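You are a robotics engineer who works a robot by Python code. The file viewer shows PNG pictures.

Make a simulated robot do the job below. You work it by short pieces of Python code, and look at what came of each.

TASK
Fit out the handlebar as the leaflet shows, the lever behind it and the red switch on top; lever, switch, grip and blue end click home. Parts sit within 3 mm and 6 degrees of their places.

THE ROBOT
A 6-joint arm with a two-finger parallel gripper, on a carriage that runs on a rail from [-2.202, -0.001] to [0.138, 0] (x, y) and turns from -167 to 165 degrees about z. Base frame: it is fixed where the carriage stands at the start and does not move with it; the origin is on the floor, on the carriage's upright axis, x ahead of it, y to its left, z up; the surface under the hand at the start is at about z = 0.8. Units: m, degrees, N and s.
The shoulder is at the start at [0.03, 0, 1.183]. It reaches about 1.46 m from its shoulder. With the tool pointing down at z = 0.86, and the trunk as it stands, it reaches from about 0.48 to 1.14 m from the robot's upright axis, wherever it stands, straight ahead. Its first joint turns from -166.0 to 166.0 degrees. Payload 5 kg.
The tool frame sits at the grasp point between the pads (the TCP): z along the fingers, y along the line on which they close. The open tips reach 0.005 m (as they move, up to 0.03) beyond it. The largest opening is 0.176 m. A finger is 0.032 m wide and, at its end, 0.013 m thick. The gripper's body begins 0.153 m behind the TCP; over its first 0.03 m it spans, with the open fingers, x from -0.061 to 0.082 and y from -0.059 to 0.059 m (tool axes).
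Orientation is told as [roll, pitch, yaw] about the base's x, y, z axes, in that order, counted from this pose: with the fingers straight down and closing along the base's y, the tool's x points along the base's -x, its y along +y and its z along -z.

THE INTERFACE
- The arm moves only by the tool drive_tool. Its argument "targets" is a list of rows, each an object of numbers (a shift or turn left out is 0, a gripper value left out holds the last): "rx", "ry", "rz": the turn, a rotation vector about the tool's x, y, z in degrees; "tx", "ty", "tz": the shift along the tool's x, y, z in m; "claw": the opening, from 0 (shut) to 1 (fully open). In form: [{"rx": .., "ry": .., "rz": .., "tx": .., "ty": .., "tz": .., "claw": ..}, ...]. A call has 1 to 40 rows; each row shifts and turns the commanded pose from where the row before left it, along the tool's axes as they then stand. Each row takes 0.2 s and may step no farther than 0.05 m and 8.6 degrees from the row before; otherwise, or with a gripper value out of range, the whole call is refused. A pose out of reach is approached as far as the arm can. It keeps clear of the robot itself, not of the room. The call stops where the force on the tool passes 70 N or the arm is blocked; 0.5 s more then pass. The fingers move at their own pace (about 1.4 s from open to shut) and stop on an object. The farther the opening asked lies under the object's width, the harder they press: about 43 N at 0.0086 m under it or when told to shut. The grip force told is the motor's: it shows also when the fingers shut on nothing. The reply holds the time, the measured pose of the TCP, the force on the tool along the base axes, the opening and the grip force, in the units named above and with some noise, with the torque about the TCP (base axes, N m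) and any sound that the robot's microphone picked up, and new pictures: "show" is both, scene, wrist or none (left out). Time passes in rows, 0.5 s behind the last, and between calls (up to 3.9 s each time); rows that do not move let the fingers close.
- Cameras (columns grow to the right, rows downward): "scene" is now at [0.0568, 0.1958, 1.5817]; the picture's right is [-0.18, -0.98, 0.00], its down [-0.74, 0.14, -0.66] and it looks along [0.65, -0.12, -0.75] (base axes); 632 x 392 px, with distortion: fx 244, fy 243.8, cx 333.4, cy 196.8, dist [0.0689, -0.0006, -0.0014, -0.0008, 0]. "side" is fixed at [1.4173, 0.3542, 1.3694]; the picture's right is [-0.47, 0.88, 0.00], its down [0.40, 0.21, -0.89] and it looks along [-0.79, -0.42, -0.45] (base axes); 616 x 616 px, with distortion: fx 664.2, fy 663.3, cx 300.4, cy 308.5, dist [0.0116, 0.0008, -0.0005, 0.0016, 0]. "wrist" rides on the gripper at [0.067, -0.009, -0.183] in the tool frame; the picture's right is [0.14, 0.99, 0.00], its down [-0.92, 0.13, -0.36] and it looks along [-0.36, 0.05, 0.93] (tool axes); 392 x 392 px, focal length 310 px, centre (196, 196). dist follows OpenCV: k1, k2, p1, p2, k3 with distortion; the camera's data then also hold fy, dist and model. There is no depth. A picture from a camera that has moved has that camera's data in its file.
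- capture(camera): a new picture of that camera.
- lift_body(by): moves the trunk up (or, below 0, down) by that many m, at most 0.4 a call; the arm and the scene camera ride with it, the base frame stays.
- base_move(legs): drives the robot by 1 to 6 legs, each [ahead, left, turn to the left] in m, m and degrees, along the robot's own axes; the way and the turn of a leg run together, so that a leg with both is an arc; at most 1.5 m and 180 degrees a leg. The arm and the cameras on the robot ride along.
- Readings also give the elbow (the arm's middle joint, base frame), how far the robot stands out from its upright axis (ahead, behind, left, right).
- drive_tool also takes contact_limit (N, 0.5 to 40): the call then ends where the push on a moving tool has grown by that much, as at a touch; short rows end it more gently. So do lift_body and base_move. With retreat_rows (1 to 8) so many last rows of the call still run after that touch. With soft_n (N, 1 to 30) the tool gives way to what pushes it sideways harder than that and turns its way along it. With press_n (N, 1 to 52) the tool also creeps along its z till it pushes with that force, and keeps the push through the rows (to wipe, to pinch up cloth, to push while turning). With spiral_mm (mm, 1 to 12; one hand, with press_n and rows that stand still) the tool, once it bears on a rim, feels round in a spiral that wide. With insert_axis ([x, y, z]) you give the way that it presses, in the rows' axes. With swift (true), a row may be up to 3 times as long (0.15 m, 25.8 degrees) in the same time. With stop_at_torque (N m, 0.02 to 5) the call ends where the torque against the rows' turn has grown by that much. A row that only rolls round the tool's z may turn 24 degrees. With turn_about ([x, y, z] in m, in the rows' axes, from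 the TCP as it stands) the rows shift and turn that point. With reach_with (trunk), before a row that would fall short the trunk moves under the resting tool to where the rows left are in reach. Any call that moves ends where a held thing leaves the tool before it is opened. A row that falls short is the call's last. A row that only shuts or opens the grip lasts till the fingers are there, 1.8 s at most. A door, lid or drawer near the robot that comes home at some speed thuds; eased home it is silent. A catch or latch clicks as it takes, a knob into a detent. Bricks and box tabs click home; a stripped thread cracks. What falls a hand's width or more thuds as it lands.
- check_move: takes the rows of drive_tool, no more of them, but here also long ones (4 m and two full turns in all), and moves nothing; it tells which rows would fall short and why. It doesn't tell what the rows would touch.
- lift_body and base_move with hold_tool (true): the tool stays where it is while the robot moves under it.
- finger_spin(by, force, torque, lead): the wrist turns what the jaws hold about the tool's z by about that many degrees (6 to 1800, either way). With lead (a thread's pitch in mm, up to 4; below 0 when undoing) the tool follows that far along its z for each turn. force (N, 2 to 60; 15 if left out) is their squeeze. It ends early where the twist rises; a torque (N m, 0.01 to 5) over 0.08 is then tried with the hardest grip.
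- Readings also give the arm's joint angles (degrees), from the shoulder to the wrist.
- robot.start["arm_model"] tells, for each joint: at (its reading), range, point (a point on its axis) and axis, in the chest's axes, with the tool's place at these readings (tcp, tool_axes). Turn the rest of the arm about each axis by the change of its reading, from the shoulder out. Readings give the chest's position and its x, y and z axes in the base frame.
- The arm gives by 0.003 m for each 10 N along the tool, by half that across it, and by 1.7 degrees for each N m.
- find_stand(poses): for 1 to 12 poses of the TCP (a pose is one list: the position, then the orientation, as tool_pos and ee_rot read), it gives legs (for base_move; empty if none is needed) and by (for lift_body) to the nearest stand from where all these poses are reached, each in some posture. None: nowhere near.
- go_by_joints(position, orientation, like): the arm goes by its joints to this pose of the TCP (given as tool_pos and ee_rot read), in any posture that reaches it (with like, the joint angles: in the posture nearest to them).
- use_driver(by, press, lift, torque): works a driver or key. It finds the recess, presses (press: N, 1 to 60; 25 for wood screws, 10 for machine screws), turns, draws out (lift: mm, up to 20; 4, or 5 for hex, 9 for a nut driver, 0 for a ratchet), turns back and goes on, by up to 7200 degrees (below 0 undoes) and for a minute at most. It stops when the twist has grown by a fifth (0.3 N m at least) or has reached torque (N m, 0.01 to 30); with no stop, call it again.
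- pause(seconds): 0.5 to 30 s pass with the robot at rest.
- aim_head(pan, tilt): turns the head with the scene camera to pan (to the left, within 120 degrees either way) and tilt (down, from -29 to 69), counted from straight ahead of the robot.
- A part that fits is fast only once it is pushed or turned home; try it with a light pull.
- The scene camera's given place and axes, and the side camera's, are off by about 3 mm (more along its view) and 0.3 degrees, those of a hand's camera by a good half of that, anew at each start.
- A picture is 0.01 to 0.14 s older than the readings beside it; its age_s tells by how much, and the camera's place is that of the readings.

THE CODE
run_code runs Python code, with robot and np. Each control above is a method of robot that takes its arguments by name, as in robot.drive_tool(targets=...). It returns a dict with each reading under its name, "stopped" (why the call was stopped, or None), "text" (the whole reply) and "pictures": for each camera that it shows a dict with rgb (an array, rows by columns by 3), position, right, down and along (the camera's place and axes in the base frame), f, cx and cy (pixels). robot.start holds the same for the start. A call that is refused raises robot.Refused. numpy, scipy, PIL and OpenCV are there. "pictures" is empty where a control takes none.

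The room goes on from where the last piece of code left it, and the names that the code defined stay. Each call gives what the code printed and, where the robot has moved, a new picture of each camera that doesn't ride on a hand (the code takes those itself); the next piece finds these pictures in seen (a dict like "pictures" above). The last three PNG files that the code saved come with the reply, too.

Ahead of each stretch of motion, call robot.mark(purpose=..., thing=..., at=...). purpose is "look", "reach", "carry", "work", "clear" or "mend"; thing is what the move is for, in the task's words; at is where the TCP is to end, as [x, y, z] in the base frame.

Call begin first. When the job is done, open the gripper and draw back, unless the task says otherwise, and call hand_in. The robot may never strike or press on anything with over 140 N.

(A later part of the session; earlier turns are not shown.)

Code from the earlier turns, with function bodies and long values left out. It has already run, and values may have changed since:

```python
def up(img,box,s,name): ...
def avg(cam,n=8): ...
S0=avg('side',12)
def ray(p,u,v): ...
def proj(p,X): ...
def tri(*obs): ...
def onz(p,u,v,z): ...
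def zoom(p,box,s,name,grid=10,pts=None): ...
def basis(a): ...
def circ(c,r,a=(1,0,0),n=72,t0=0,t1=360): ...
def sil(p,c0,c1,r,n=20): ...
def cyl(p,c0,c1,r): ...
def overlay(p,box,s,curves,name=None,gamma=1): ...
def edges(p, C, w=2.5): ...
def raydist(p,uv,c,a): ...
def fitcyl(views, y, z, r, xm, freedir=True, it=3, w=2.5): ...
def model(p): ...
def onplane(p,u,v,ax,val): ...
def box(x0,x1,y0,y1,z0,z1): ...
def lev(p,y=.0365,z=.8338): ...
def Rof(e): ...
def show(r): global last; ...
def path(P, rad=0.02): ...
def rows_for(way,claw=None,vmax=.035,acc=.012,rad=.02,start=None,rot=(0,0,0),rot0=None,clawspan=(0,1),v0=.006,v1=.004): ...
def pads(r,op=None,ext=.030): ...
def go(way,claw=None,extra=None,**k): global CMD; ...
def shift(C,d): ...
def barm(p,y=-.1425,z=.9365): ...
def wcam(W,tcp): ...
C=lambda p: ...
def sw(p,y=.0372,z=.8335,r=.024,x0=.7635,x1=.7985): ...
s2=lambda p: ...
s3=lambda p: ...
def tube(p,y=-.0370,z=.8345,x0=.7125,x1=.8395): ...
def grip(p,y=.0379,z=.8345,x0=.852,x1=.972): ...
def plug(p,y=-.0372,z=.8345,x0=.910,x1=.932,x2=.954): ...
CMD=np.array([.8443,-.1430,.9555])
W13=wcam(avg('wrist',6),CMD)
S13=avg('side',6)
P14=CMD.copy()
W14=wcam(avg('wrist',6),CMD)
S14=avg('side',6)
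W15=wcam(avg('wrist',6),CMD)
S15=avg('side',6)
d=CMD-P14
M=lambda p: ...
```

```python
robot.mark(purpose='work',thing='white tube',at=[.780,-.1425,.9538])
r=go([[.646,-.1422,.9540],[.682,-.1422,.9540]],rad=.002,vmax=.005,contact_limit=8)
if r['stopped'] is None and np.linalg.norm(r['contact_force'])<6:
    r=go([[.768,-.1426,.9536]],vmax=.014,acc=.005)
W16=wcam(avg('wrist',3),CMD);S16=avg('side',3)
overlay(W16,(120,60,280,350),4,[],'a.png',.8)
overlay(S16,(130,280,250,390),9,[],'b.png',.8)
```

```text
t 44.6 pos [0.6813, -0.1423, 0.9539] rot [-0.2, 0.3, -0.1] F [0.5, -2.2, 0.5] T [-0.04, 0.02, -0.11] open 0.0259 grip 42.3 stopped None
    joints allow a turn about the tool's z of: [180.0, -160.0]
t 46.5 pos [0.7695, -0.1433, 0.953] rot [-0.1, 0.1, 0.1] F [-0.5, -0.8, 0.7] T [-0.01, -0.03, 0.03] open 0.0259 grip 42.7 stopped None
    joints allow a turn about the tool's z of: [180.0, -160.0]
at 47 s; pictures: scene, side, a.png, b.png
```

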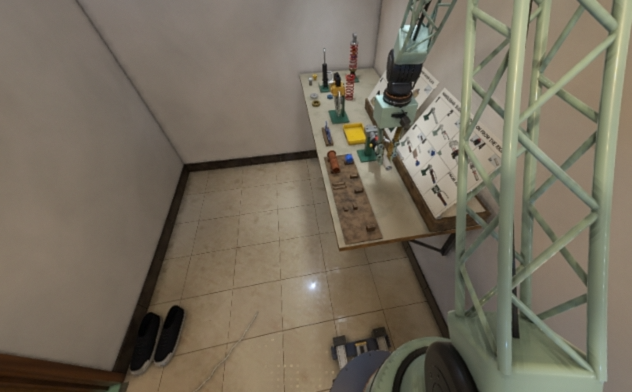

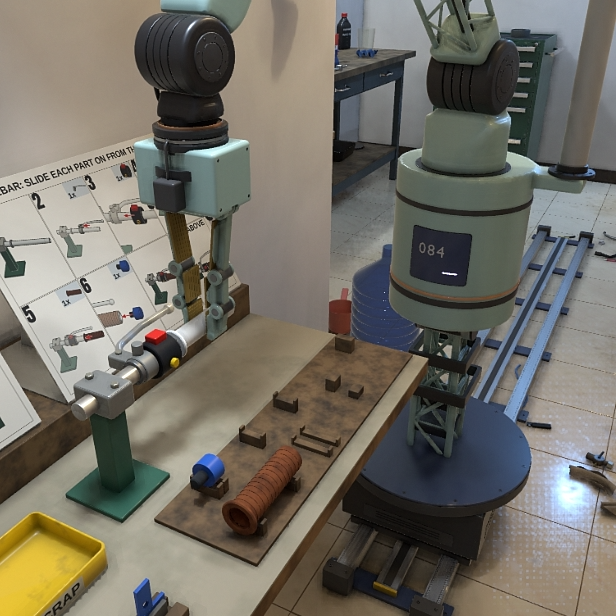

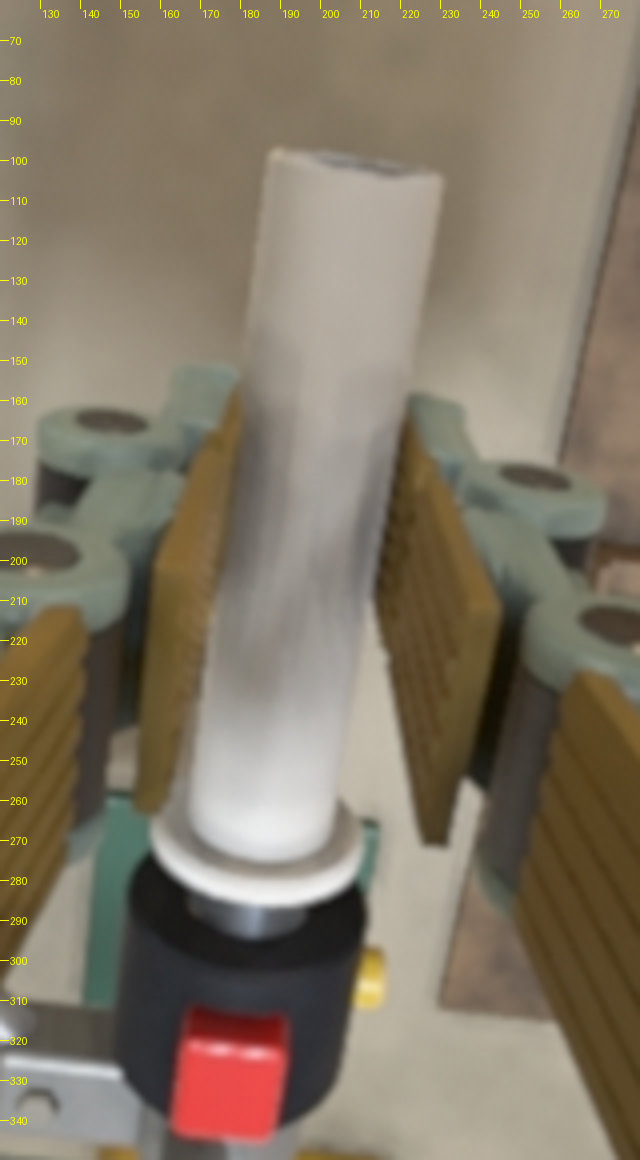

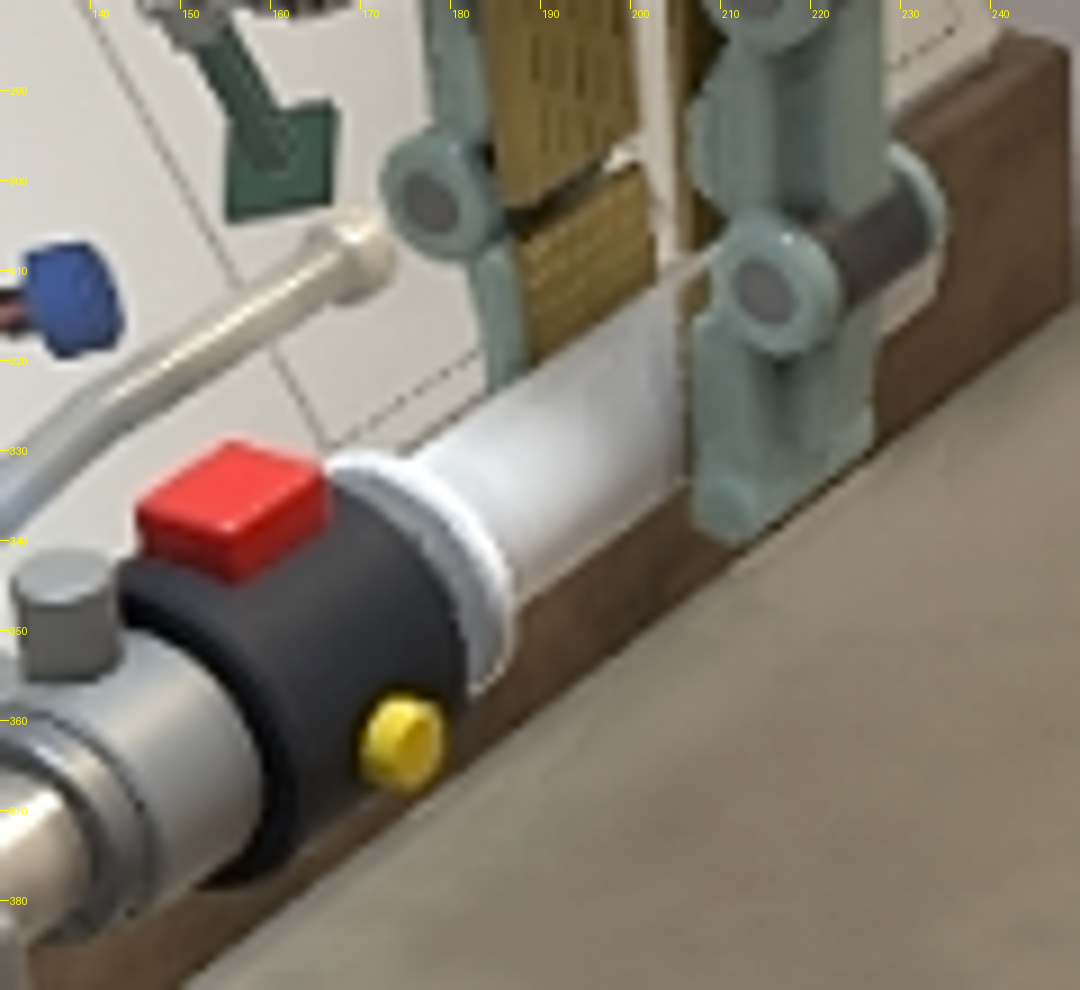

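```python
r=go([[.786,-.1427,.9536]],vmax=.002,v0=.002,v1=.002,contact_limit=10)
W17=wcam(avg('wrist',3),CMD);S17=avg('side',3)
overlay(W17,(120,60,280,350),4,[],'a.png',.8)
overlay(S17,(130,280,250,390),9,[],'b.png',.8)
```

```text
t 49.2 pos [0.779, -0.1415, 0.9536] rot [-0.1, -0.1, 0.0] F [-1.3, 0.6, -0.4] T [0.0, 0.0, 0.0] open 0.0259 grip 42.5 stopped stopped in row 10: the force on the tool changed by as much as was asked; the commanded pose now lies on the row's line, as far along as the tool got
    joints allow a turn about the tool's z of: [180.0, -160.0] | stopped in row 10: the force on the tool changed by as much as was asked; the commanded pose now lies on the row's line, as far along as the tool got
at 49 s; pictures: scene, side, a.png, b.png
```

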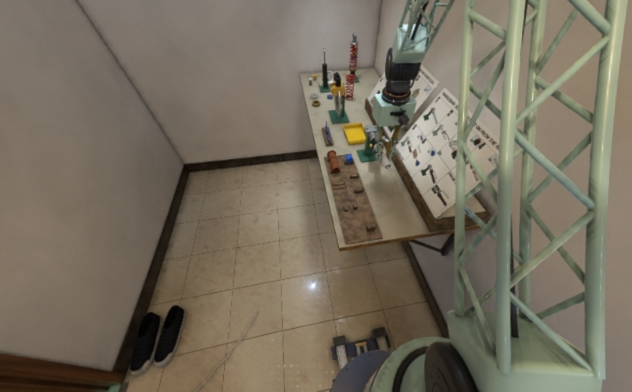

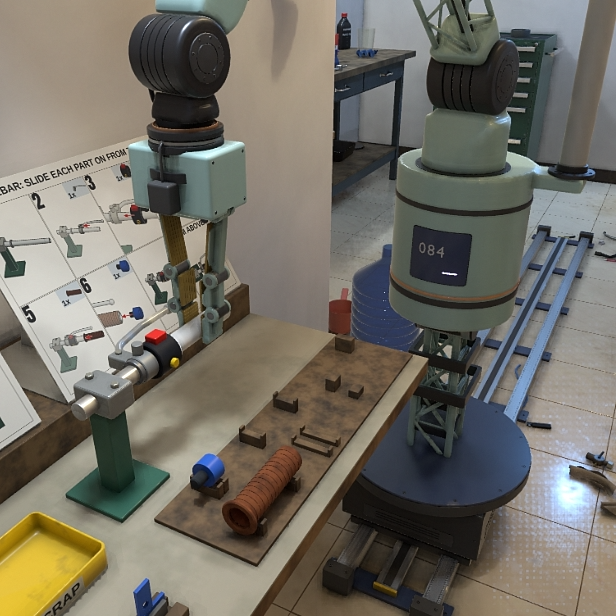

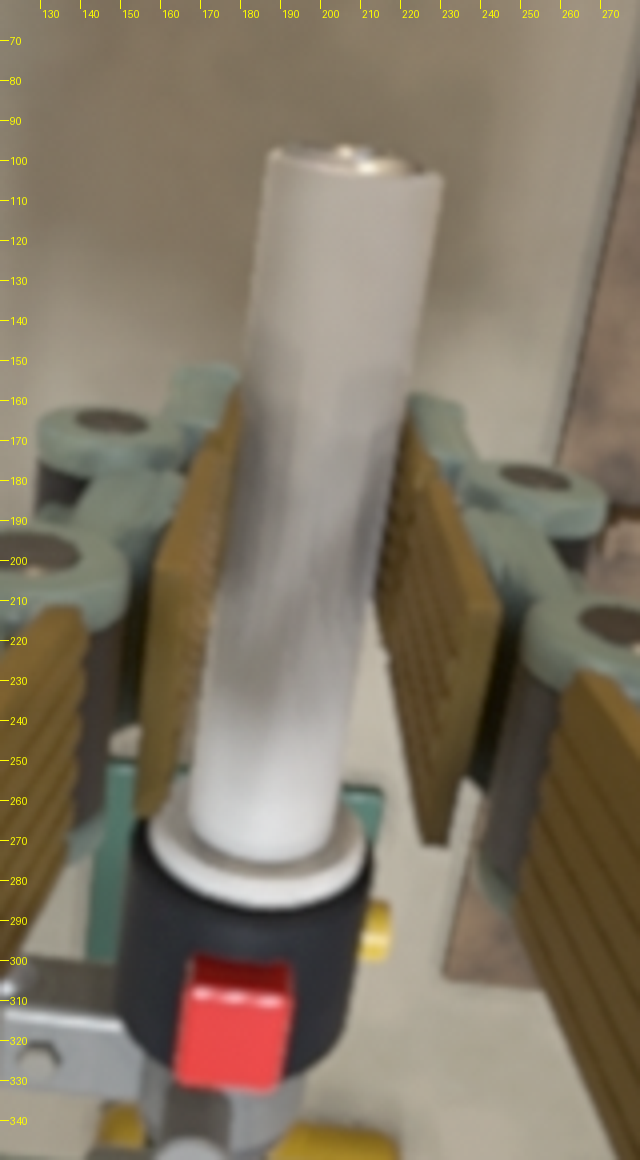

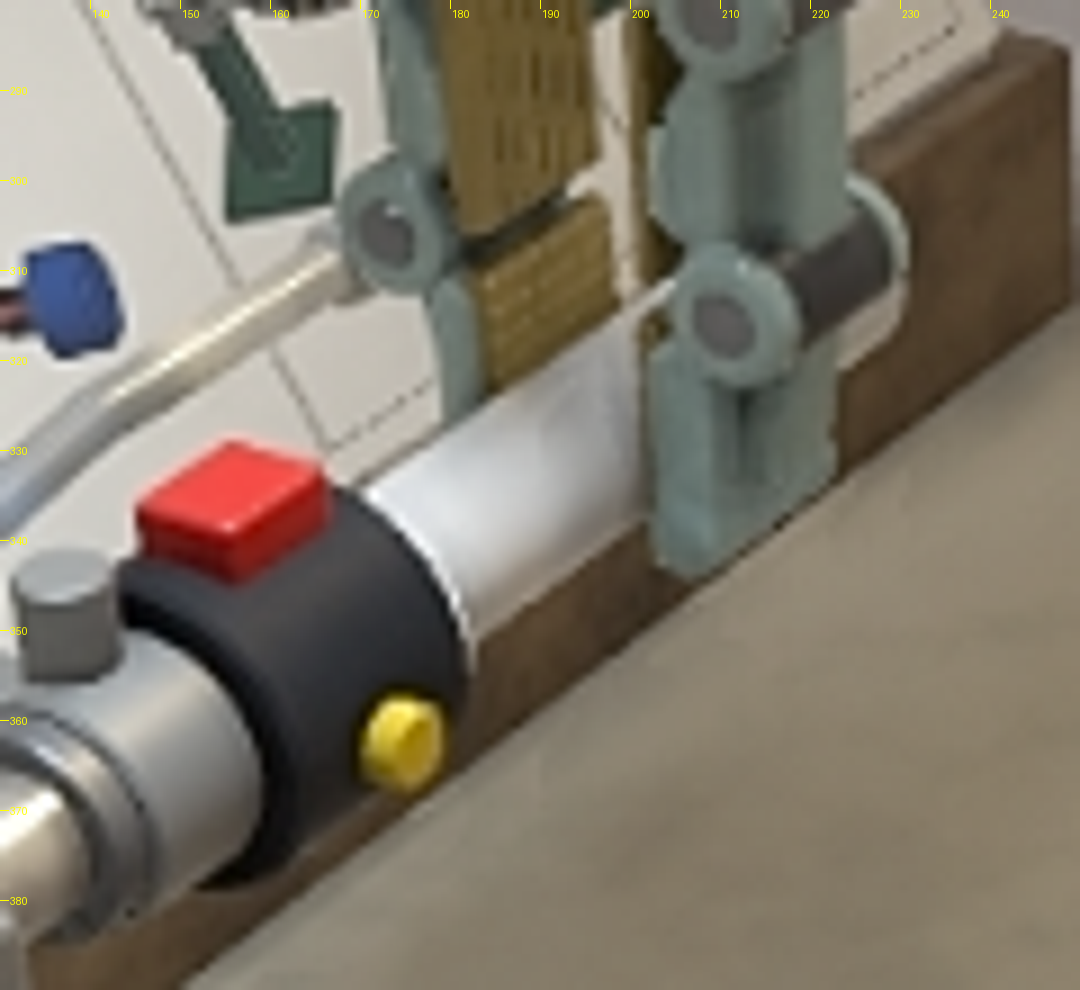

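```python
print('cradles',onz(S0,297.5,492,.802),onz(S0,300.5,488,.802),onz(S0,263,535.5,.802),onz(S0,266.5,531.5,.802))
print('plug cradles',onz(S0,219.3,499.5,.802),onz(S0,223,495,.802),onz(S0,225,493,.802),onz(S0,228.7,489.3,.802))
CMD=np.array([.7797,-.1427,.9536])
robot.mark(purpose='clear',thing='white tube',at=[.7797,-.1427,1.01])
show(robot.drive_tool(targets=[{'claw':.30}]))
robot.mark(purpose='reach',thing='grip',at=[.906,.038,.850])
go([[.7797,-.1427,1.025],[.906,.038,.995],[.906,.038,.893]],rad=[.03,.06])
W18=wcam(avg('wrist',6),CMD);S18=avg('side',6)
print('grip',fitcyl([(S0,.87,.95,(0,1)),(W18,.865,.955,(0,1))],.0379,.8345,.0175,.91,w=2))
M=lambda p:grip(p,.0379,.8345,.8535,.972)
overlay(W18,(130,70,270,290),5,M(W18),'a.png',.7)
overlay(S18,(60,290,320,550),5,M(S18)+pads(dict(tool_pos=CMD,ee_rot=[0,0,0],opening=.055)),'b.png')
```

```text
cradles [0.8721 0.0578 0.802 ] [0.8642 0.0578 0.802 ] [0.952  0.0569 0.802 ] [0.945  0.0573 0.802 ]
plug cradles [ 0.9279 -0.0189  0.802 ] [ 0.9194 -0.0193  0.802 ] [ 0.9154 -0.0191  0.802 ] [ 0.9079 -0.0187  0.802 ]
t 49.9 pos [0.7802, -0.1423, 0.9531] rot [-0.1, 0.0, -0.1] F [-0.1, -1.0, 0.3] T [-0.03, 0.01, 0.01] open 0.0527 grip 0.0 stopped None
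    mean force: [-0.63, 0.09, -0.07] | joints allow a turn about the tool's z of: [180.0, -160.0]
t 53.1 pos [0.9077, 0.0378, 0.8908] rot [-0.3, 0.0, 0.1] F [0.6, 0.5, -0.2] T [-0.04, 0.03, 0.0] open 0.0527 grip 0.0 stopped None
    joints allow a turn about the tool's z of: [170.0, -170.0]
grip (array([0.0385, 0.8357, 0.0174, 0.004 , 0.0095]), array([ 0.22,  0.11, -0.03, -0.  ]), array([0.75, 0.49, 0.45, 0.33]))
at 53 s; pictures: scene, side, a.png, b.png
```

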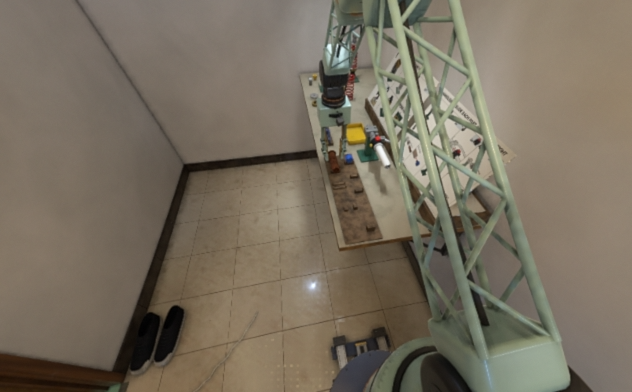

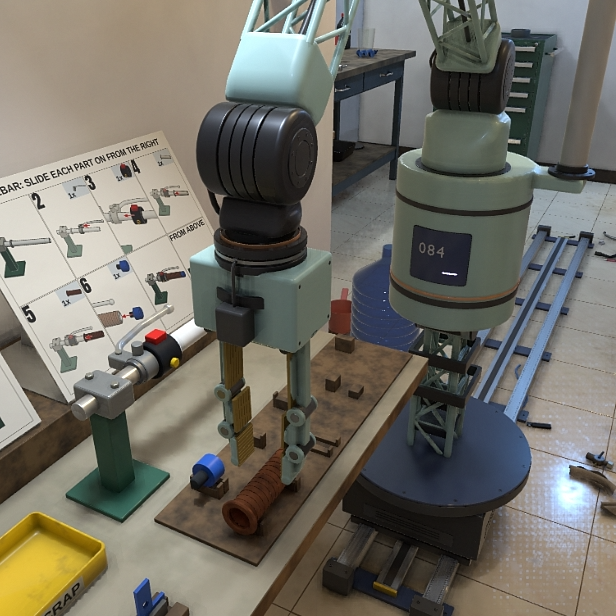

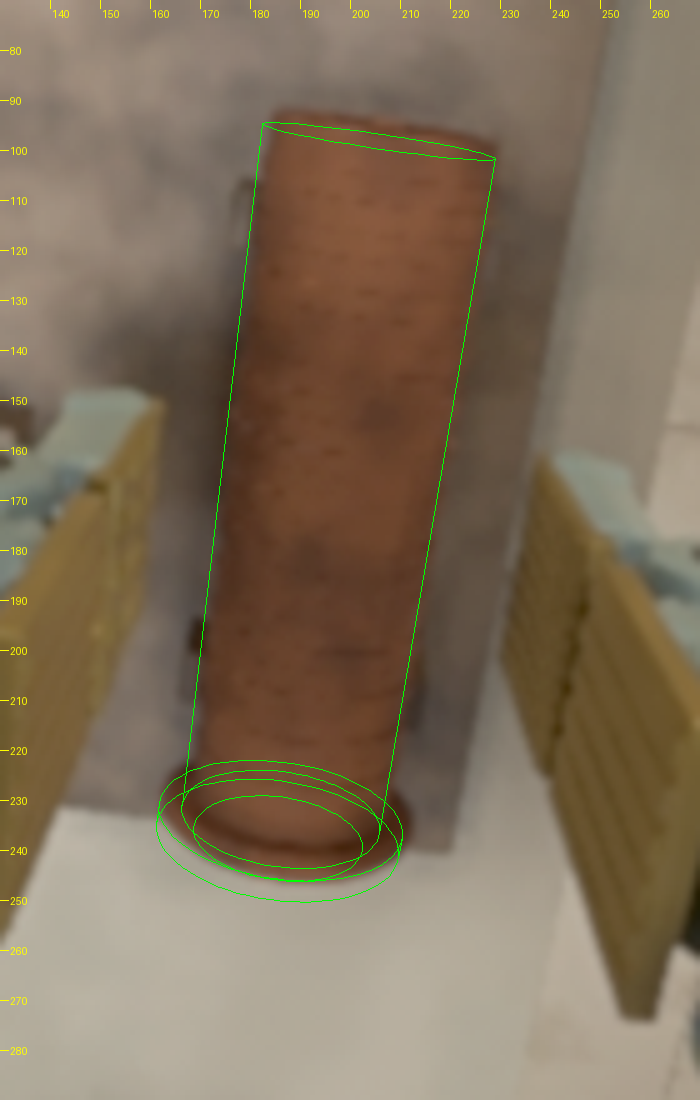

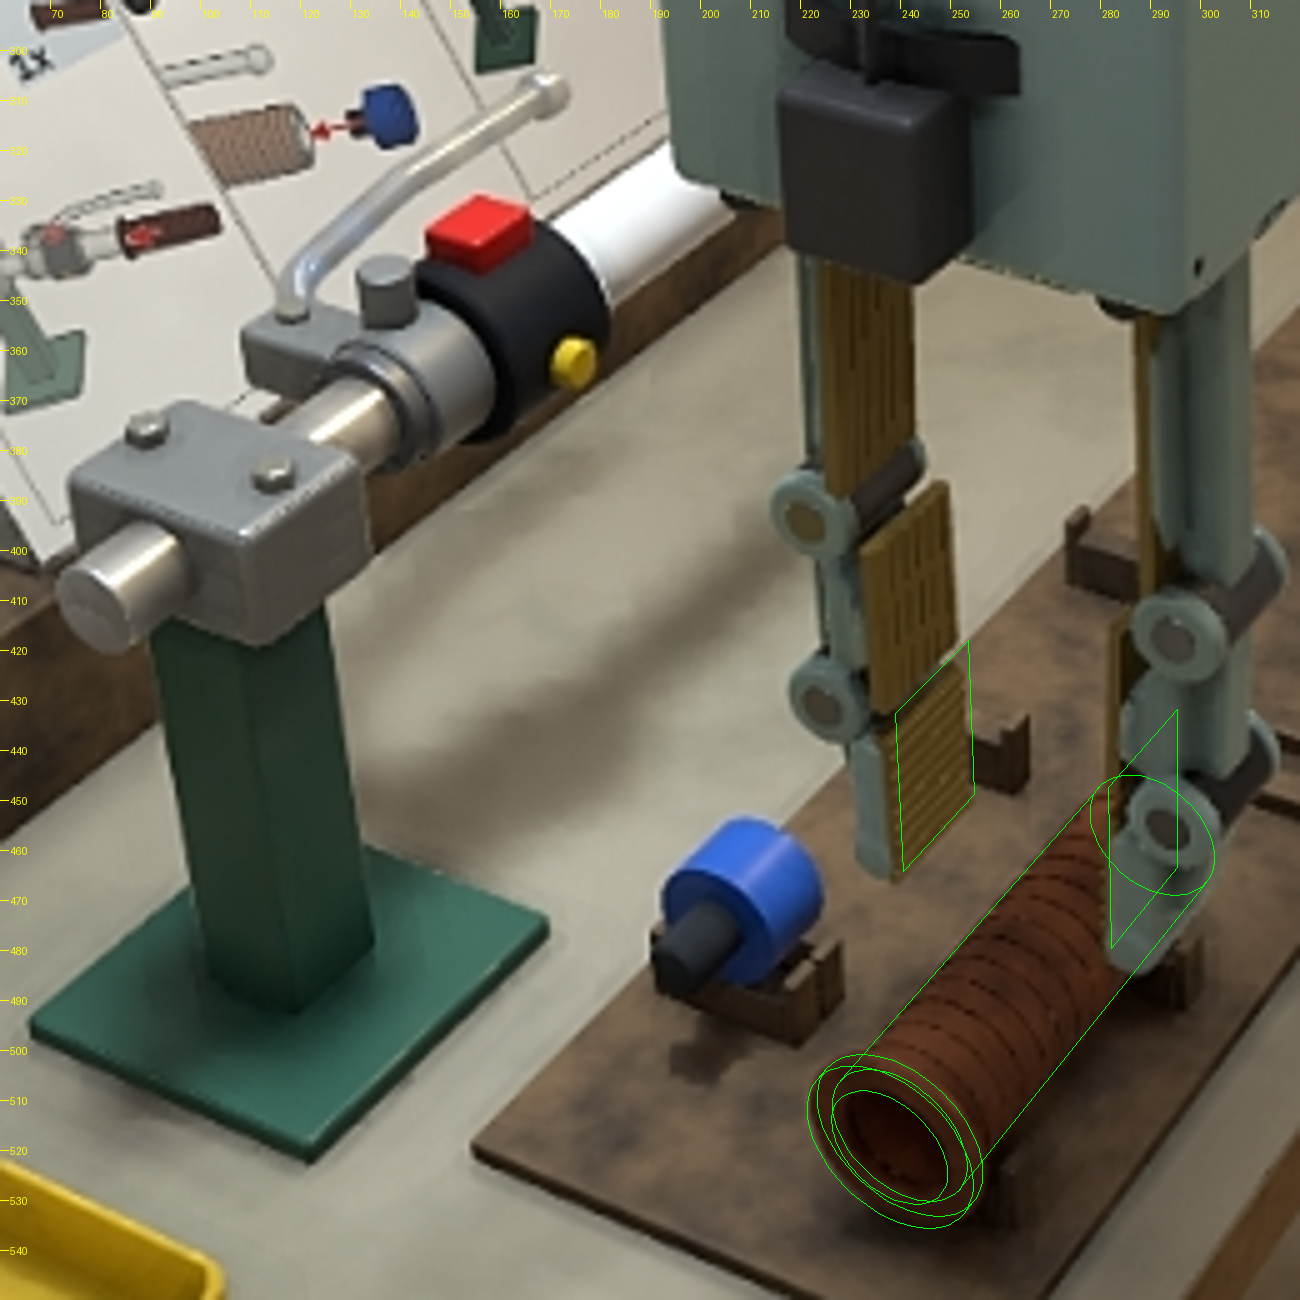

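```python
go([[.905,.0383,.851]],extra=[{'claw':.12}])
P19=CMD.copy()
W19=wcam(avg('wrist',6),CMD);S19=avg('side',6)
overlay(W19,(130,70,270,310),5,M(W19),'a.png',.7)
overlay(S19,(210,420,320,545),8,M(S19)+pads(dict(tool_pos=CMD,ee_rot=[0,0,0],opening=.035)),'b.png',.7)
```

```text
t 54.9 pos [0.9064, 0.039, 0.8497] rot [-0.3, 0.0, 0.1] F [-0.1, 0.4, 0.5] T [0.01, 0.02, -0.01] open 0.0326 grip 43.2 stopped None
    joints allow a turn about the tool's z of: [170.0, -170.0]
at 55 s; pictures: scene, side, a.png, b.png
```

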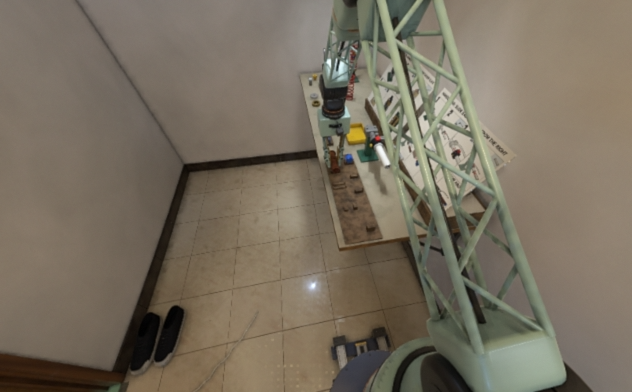

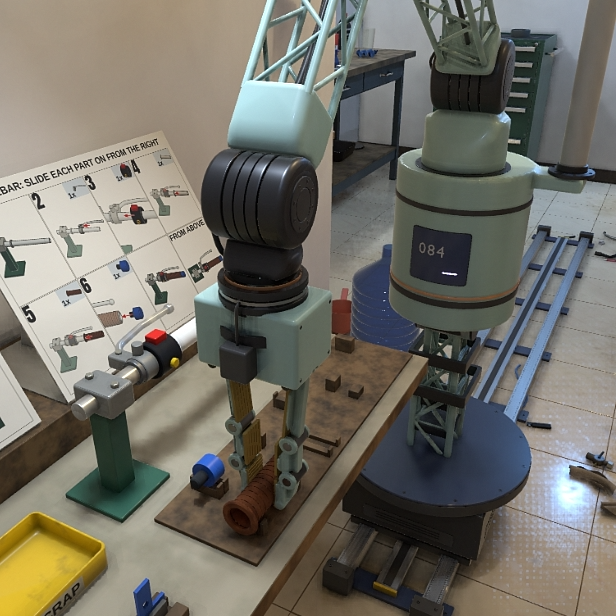

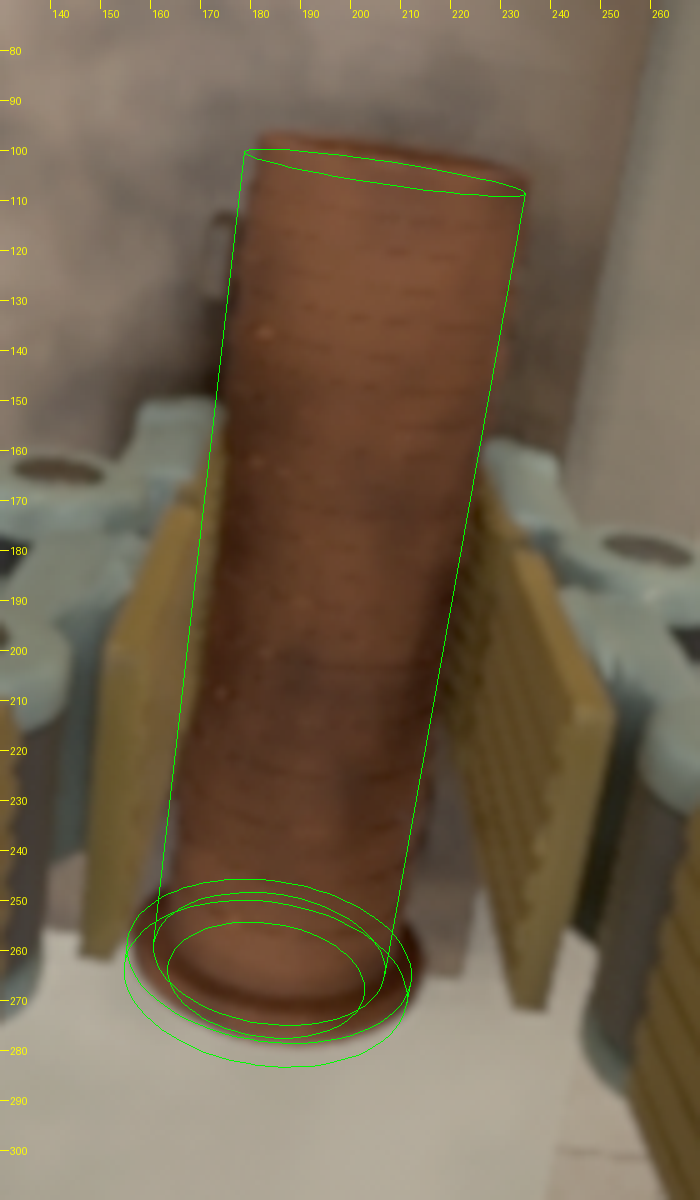

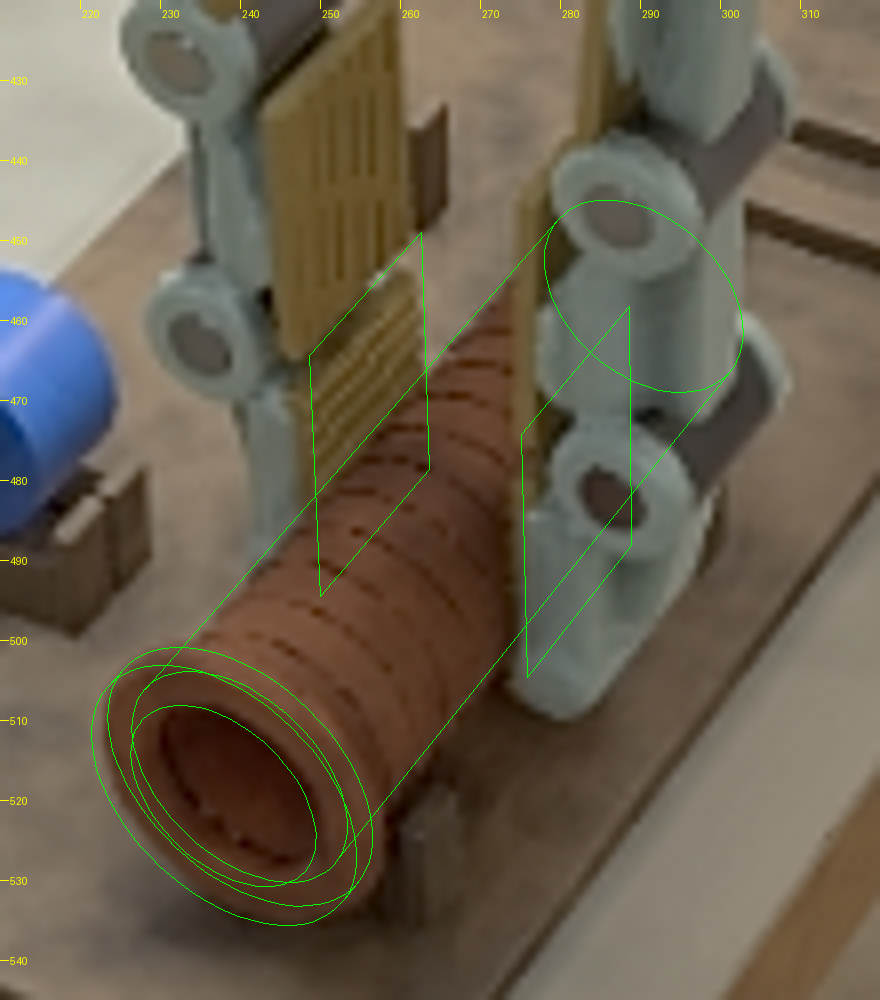

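```python
robot.mark(purpose='carry',thing='grip',at=[.781,-.1423,.953])
go([[CMD[0],CMD[1],.91],[.632,-.07,.948],[.624,-.1423,.953],[.647,-.1423,.953]],rad=[.04,.045,.02])
W20=wcam(avg('wrist',6),CMD);S20=avg('side',6)
print('tube',fitcyl([(S18,.80,.835,(0,1)),(S20,.735,.83,(0,1)),(W20,.735,.765,(0,1))],-.1420,.9375,.0137,.73,freedir=False,w=2))
print('grip',fitcyl([(S20,.672,.70,(0,1)),(W20,.60,.625,(0,1)),(W20,.685,.70,(0,1))],-.1420,.938,.017,.70,freedir=False,w=2))
M=lambda p:grip(p,-.1418,.938,.5935,.7115)+cyl(p,[.727,-.1418,.938],[.845,-.1418,.938],.0137)
overlay(W20,(130,220,240,350),8,M(W20),'a.png',.8)
overlay(S20,(195,255,295,335),11,M(S20),'b.png',.7)
overlay(S20,(195,255,295,335),11,[],'c.png',.7)
```

```text
t 58.4 pos [0.6467, -0.1414, 0.9521] rot [-0.3, 0.1, 0.0] F [-0.2, -0.3, -1.0] T [0.0, -0.03, 0.01] open 0.0326 grip 42.6 stopped None
    joints allow a turn about the tool's z of: [180.0, -160.0]
tube (array([-0.142 ,  0.9374,  0.0136,  0.    , -0.    ]), array([ 0.06,  0.15,  0.09,  0.01, -0.13, -0.16]), array([0.55, 0.55, 0.08, 0.11, 0.11, 0.08]))
grip (array([-0.1416,  0.9369,  0.0174,  0.    ,  0.    ]), array([ 0.54,  0.32, -0.12, -0.31, -0.11,  0.05]), array([0.95, 1.24, 0.23, 0.24, 0.28, 0.26]))
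at 58 s; pictures: scene, side, a.png, b.png, c.png
```

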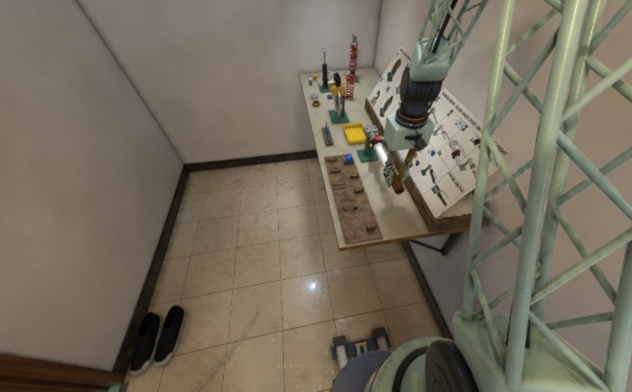

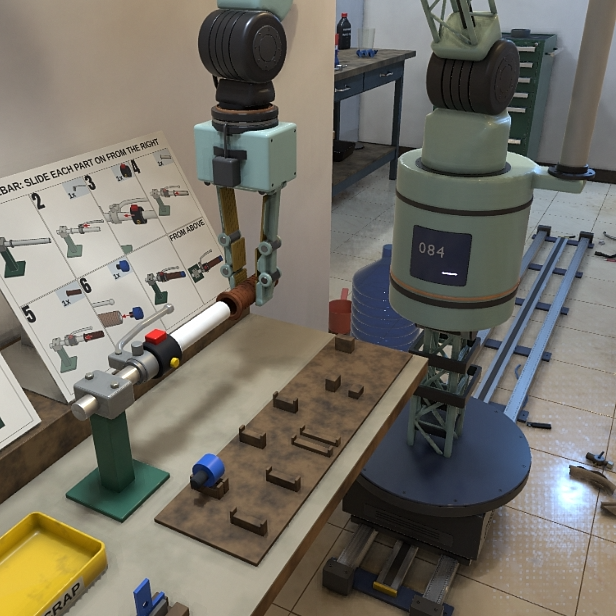

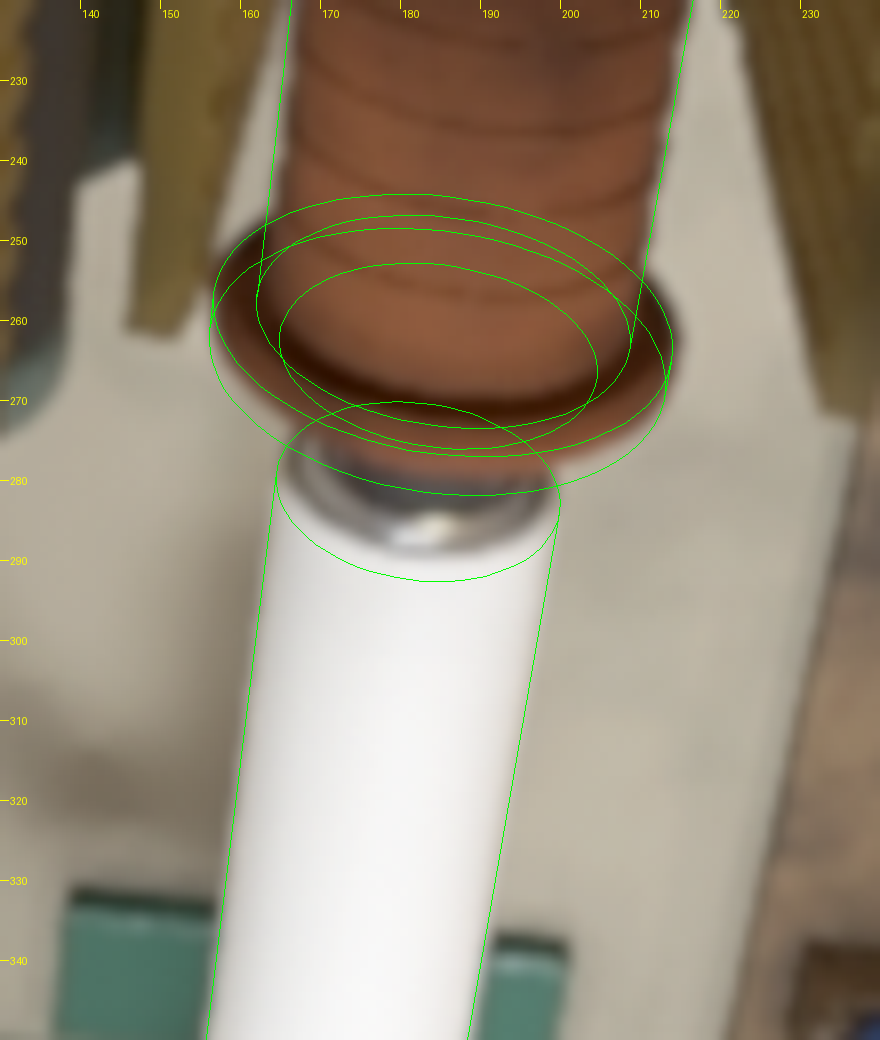

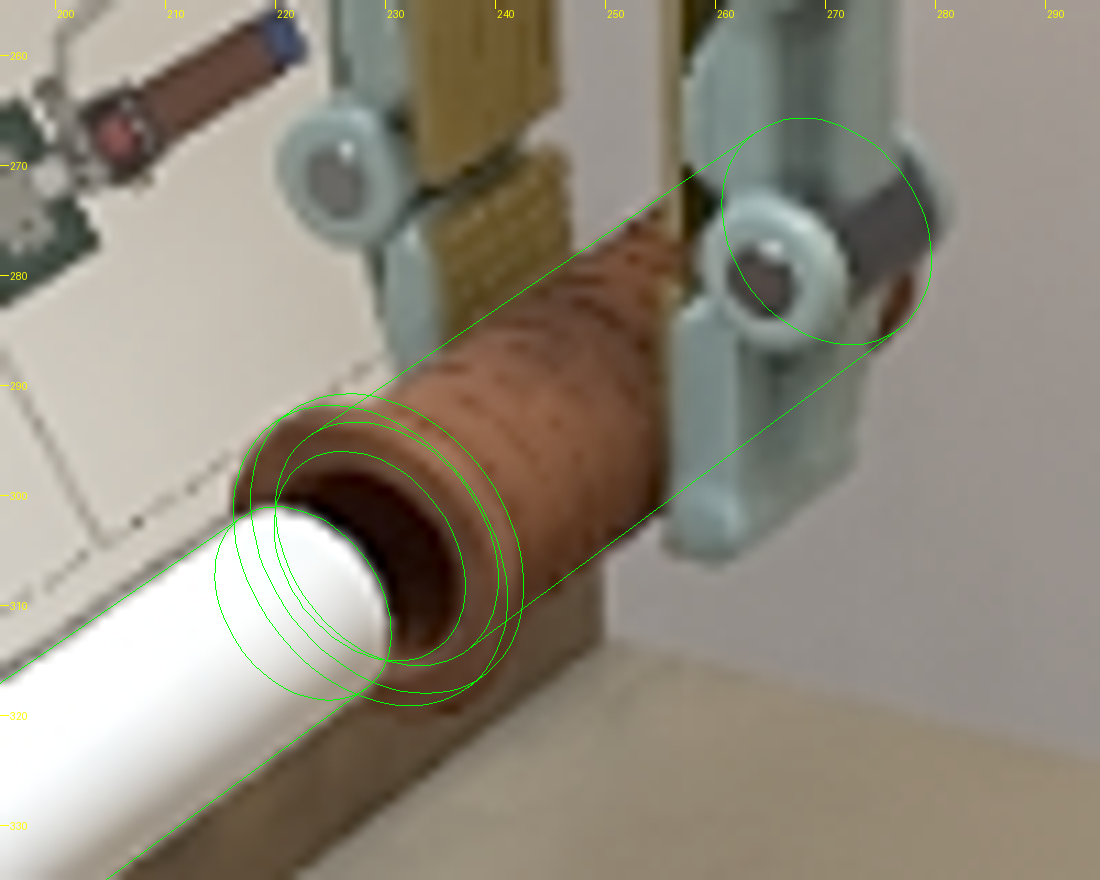

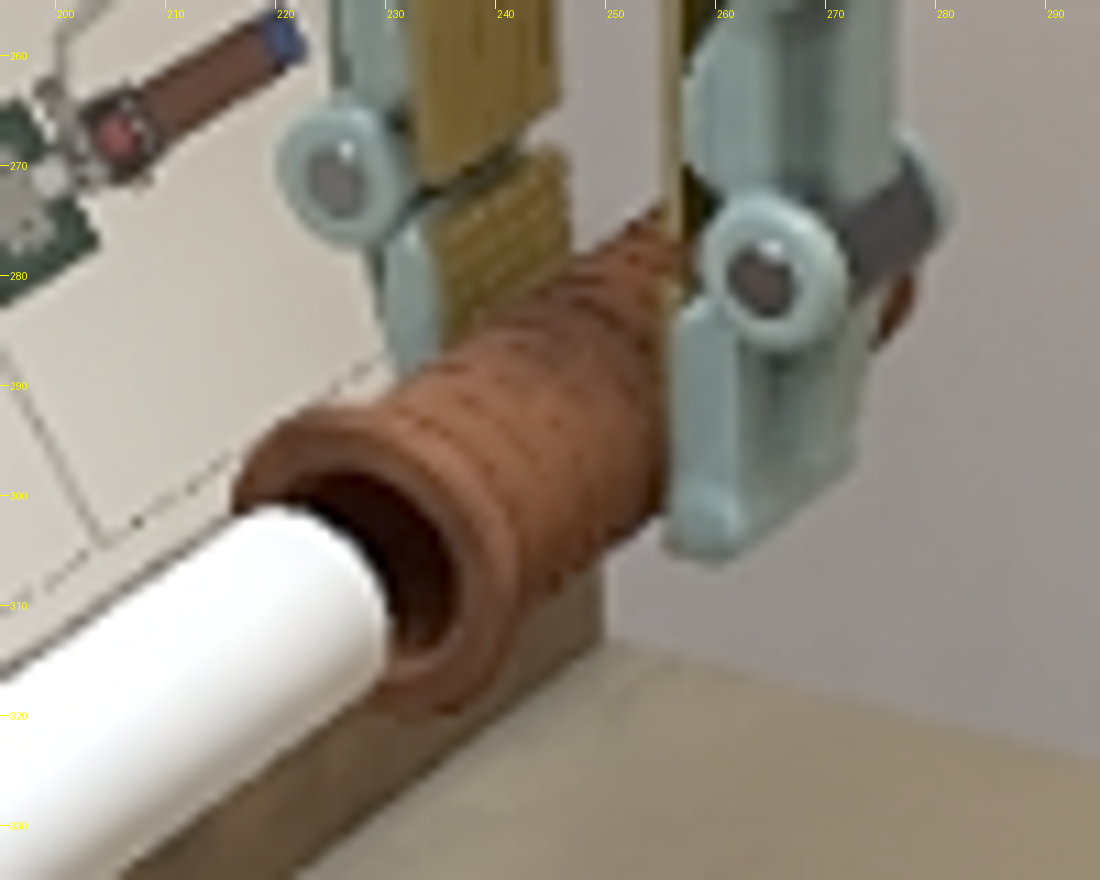

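```python
robot.mark(purpose='work',thing='grip',at=[.782,-.1428,.9535])
r=go([[.652,-.1428,.9538],[.688,-.1428,.9538]],rad=.002,vmax=.005,contact_limit=10)
if r['stopped'] is None and np.linalg.norm(r['contact_force'])<6:
    r=go([[.767,-.1430,.9534]],vmax=.014,acc=.005)
W21=wcam(avg('wrist',3),CMD);S21=avg('side',3)
overlay(W21,(120,60,280,350),4,[],'a.png',.8)
overlay(S21,(130,280,250,390),9,[],'b.png',.8)
```

```text
t 60.6 pos [0.6897, -0.1426, 0.9531] rot [-0.2, 0.1, 0.1] F [-0.8, 0.6, -0.1] T [0.02, 0.06, 0.02] open 0.0326 grip 42.9 stopped None
    joints allow a turn about the tool's z of: [180.0, -160.0]
t 62.6 pos [0.7696, -0.1428, 0.9515] rot [-0.2, -0.1, -0.1] F [0.0, 0.0, -1.0] T [0.0, -0.01, -0.01] open 0.0326 grip 42.5 stopped None
    joints allow a turn about the tool's z of: [180.0, -160.0]
at 63 s; pictures: scene, side, a.png, b.png
```

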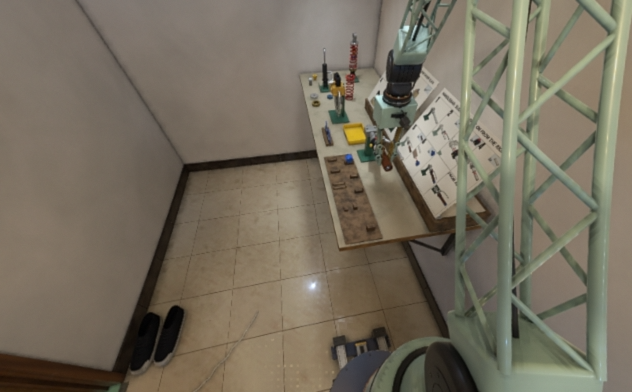

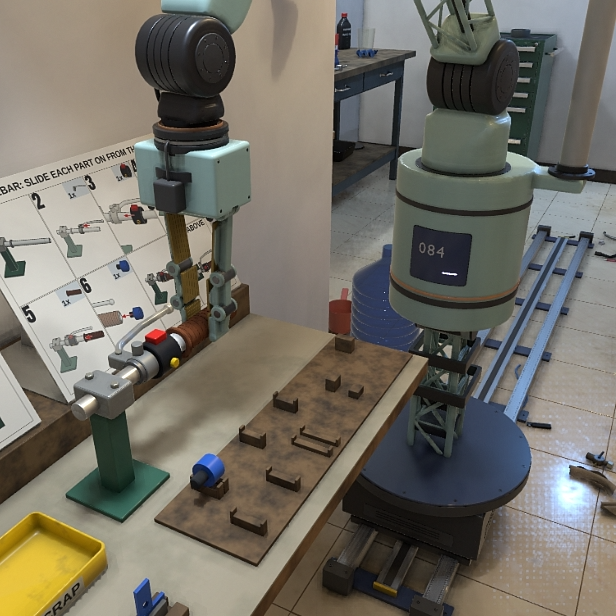

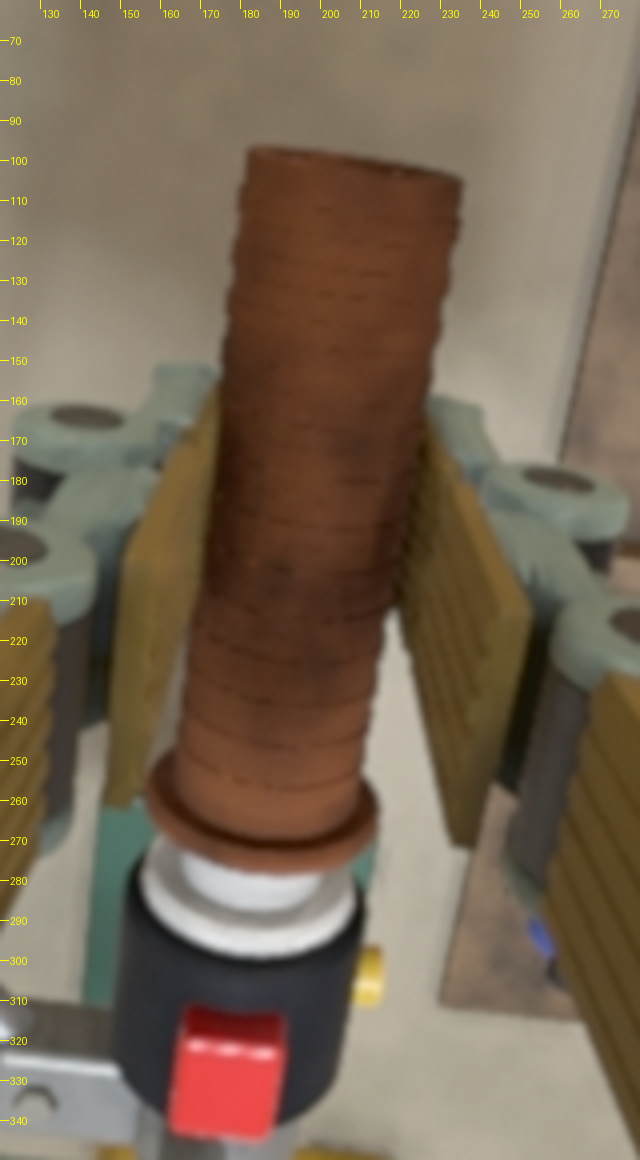

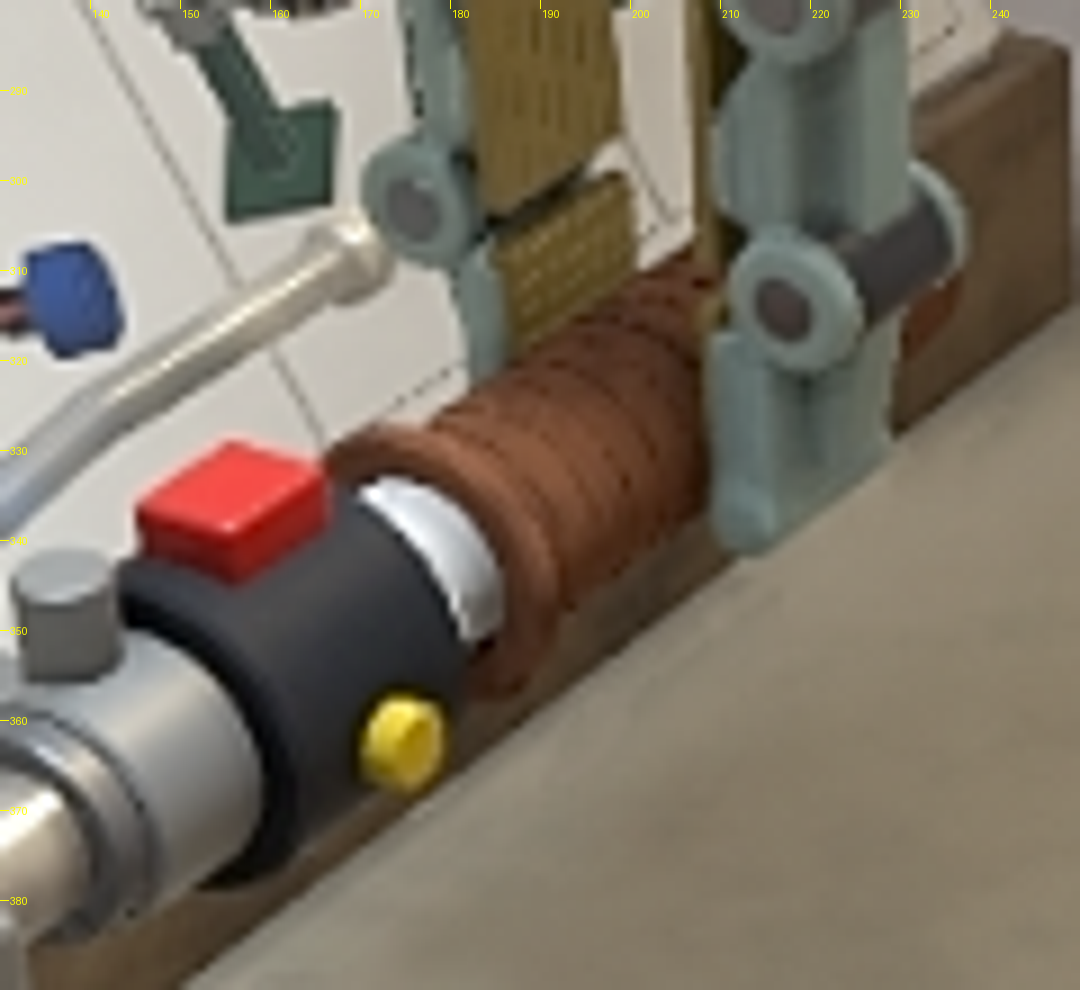

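```python
r=go([[.790,-.1430,.9536]],vmax=.002,v0=.002,v1=.002,contact_limit=28)
W22=wcam(avg('wrist',3),CMD);S22=avg('side',3)
overlay(W22,(120,60,280,350),4,[],'a.png',.8)
overlay(S22,(130,280,250,390),9,[],'b.png',.8)
```

```text
t 65.3 pos [0.7822, -0.1423, 0.9537] rot [-0.1, 0.1, 0.2] F [-27.7, 0.7, 6.9] T [-0.03, -0.07, -0.01] open 0.0326 grip 43.0 stopped None
    joints allow a turn about the tool's z of: [180.0, -160.0] | heard: snap
at 65 s; pictures: scene, side, a.png, b.png
```

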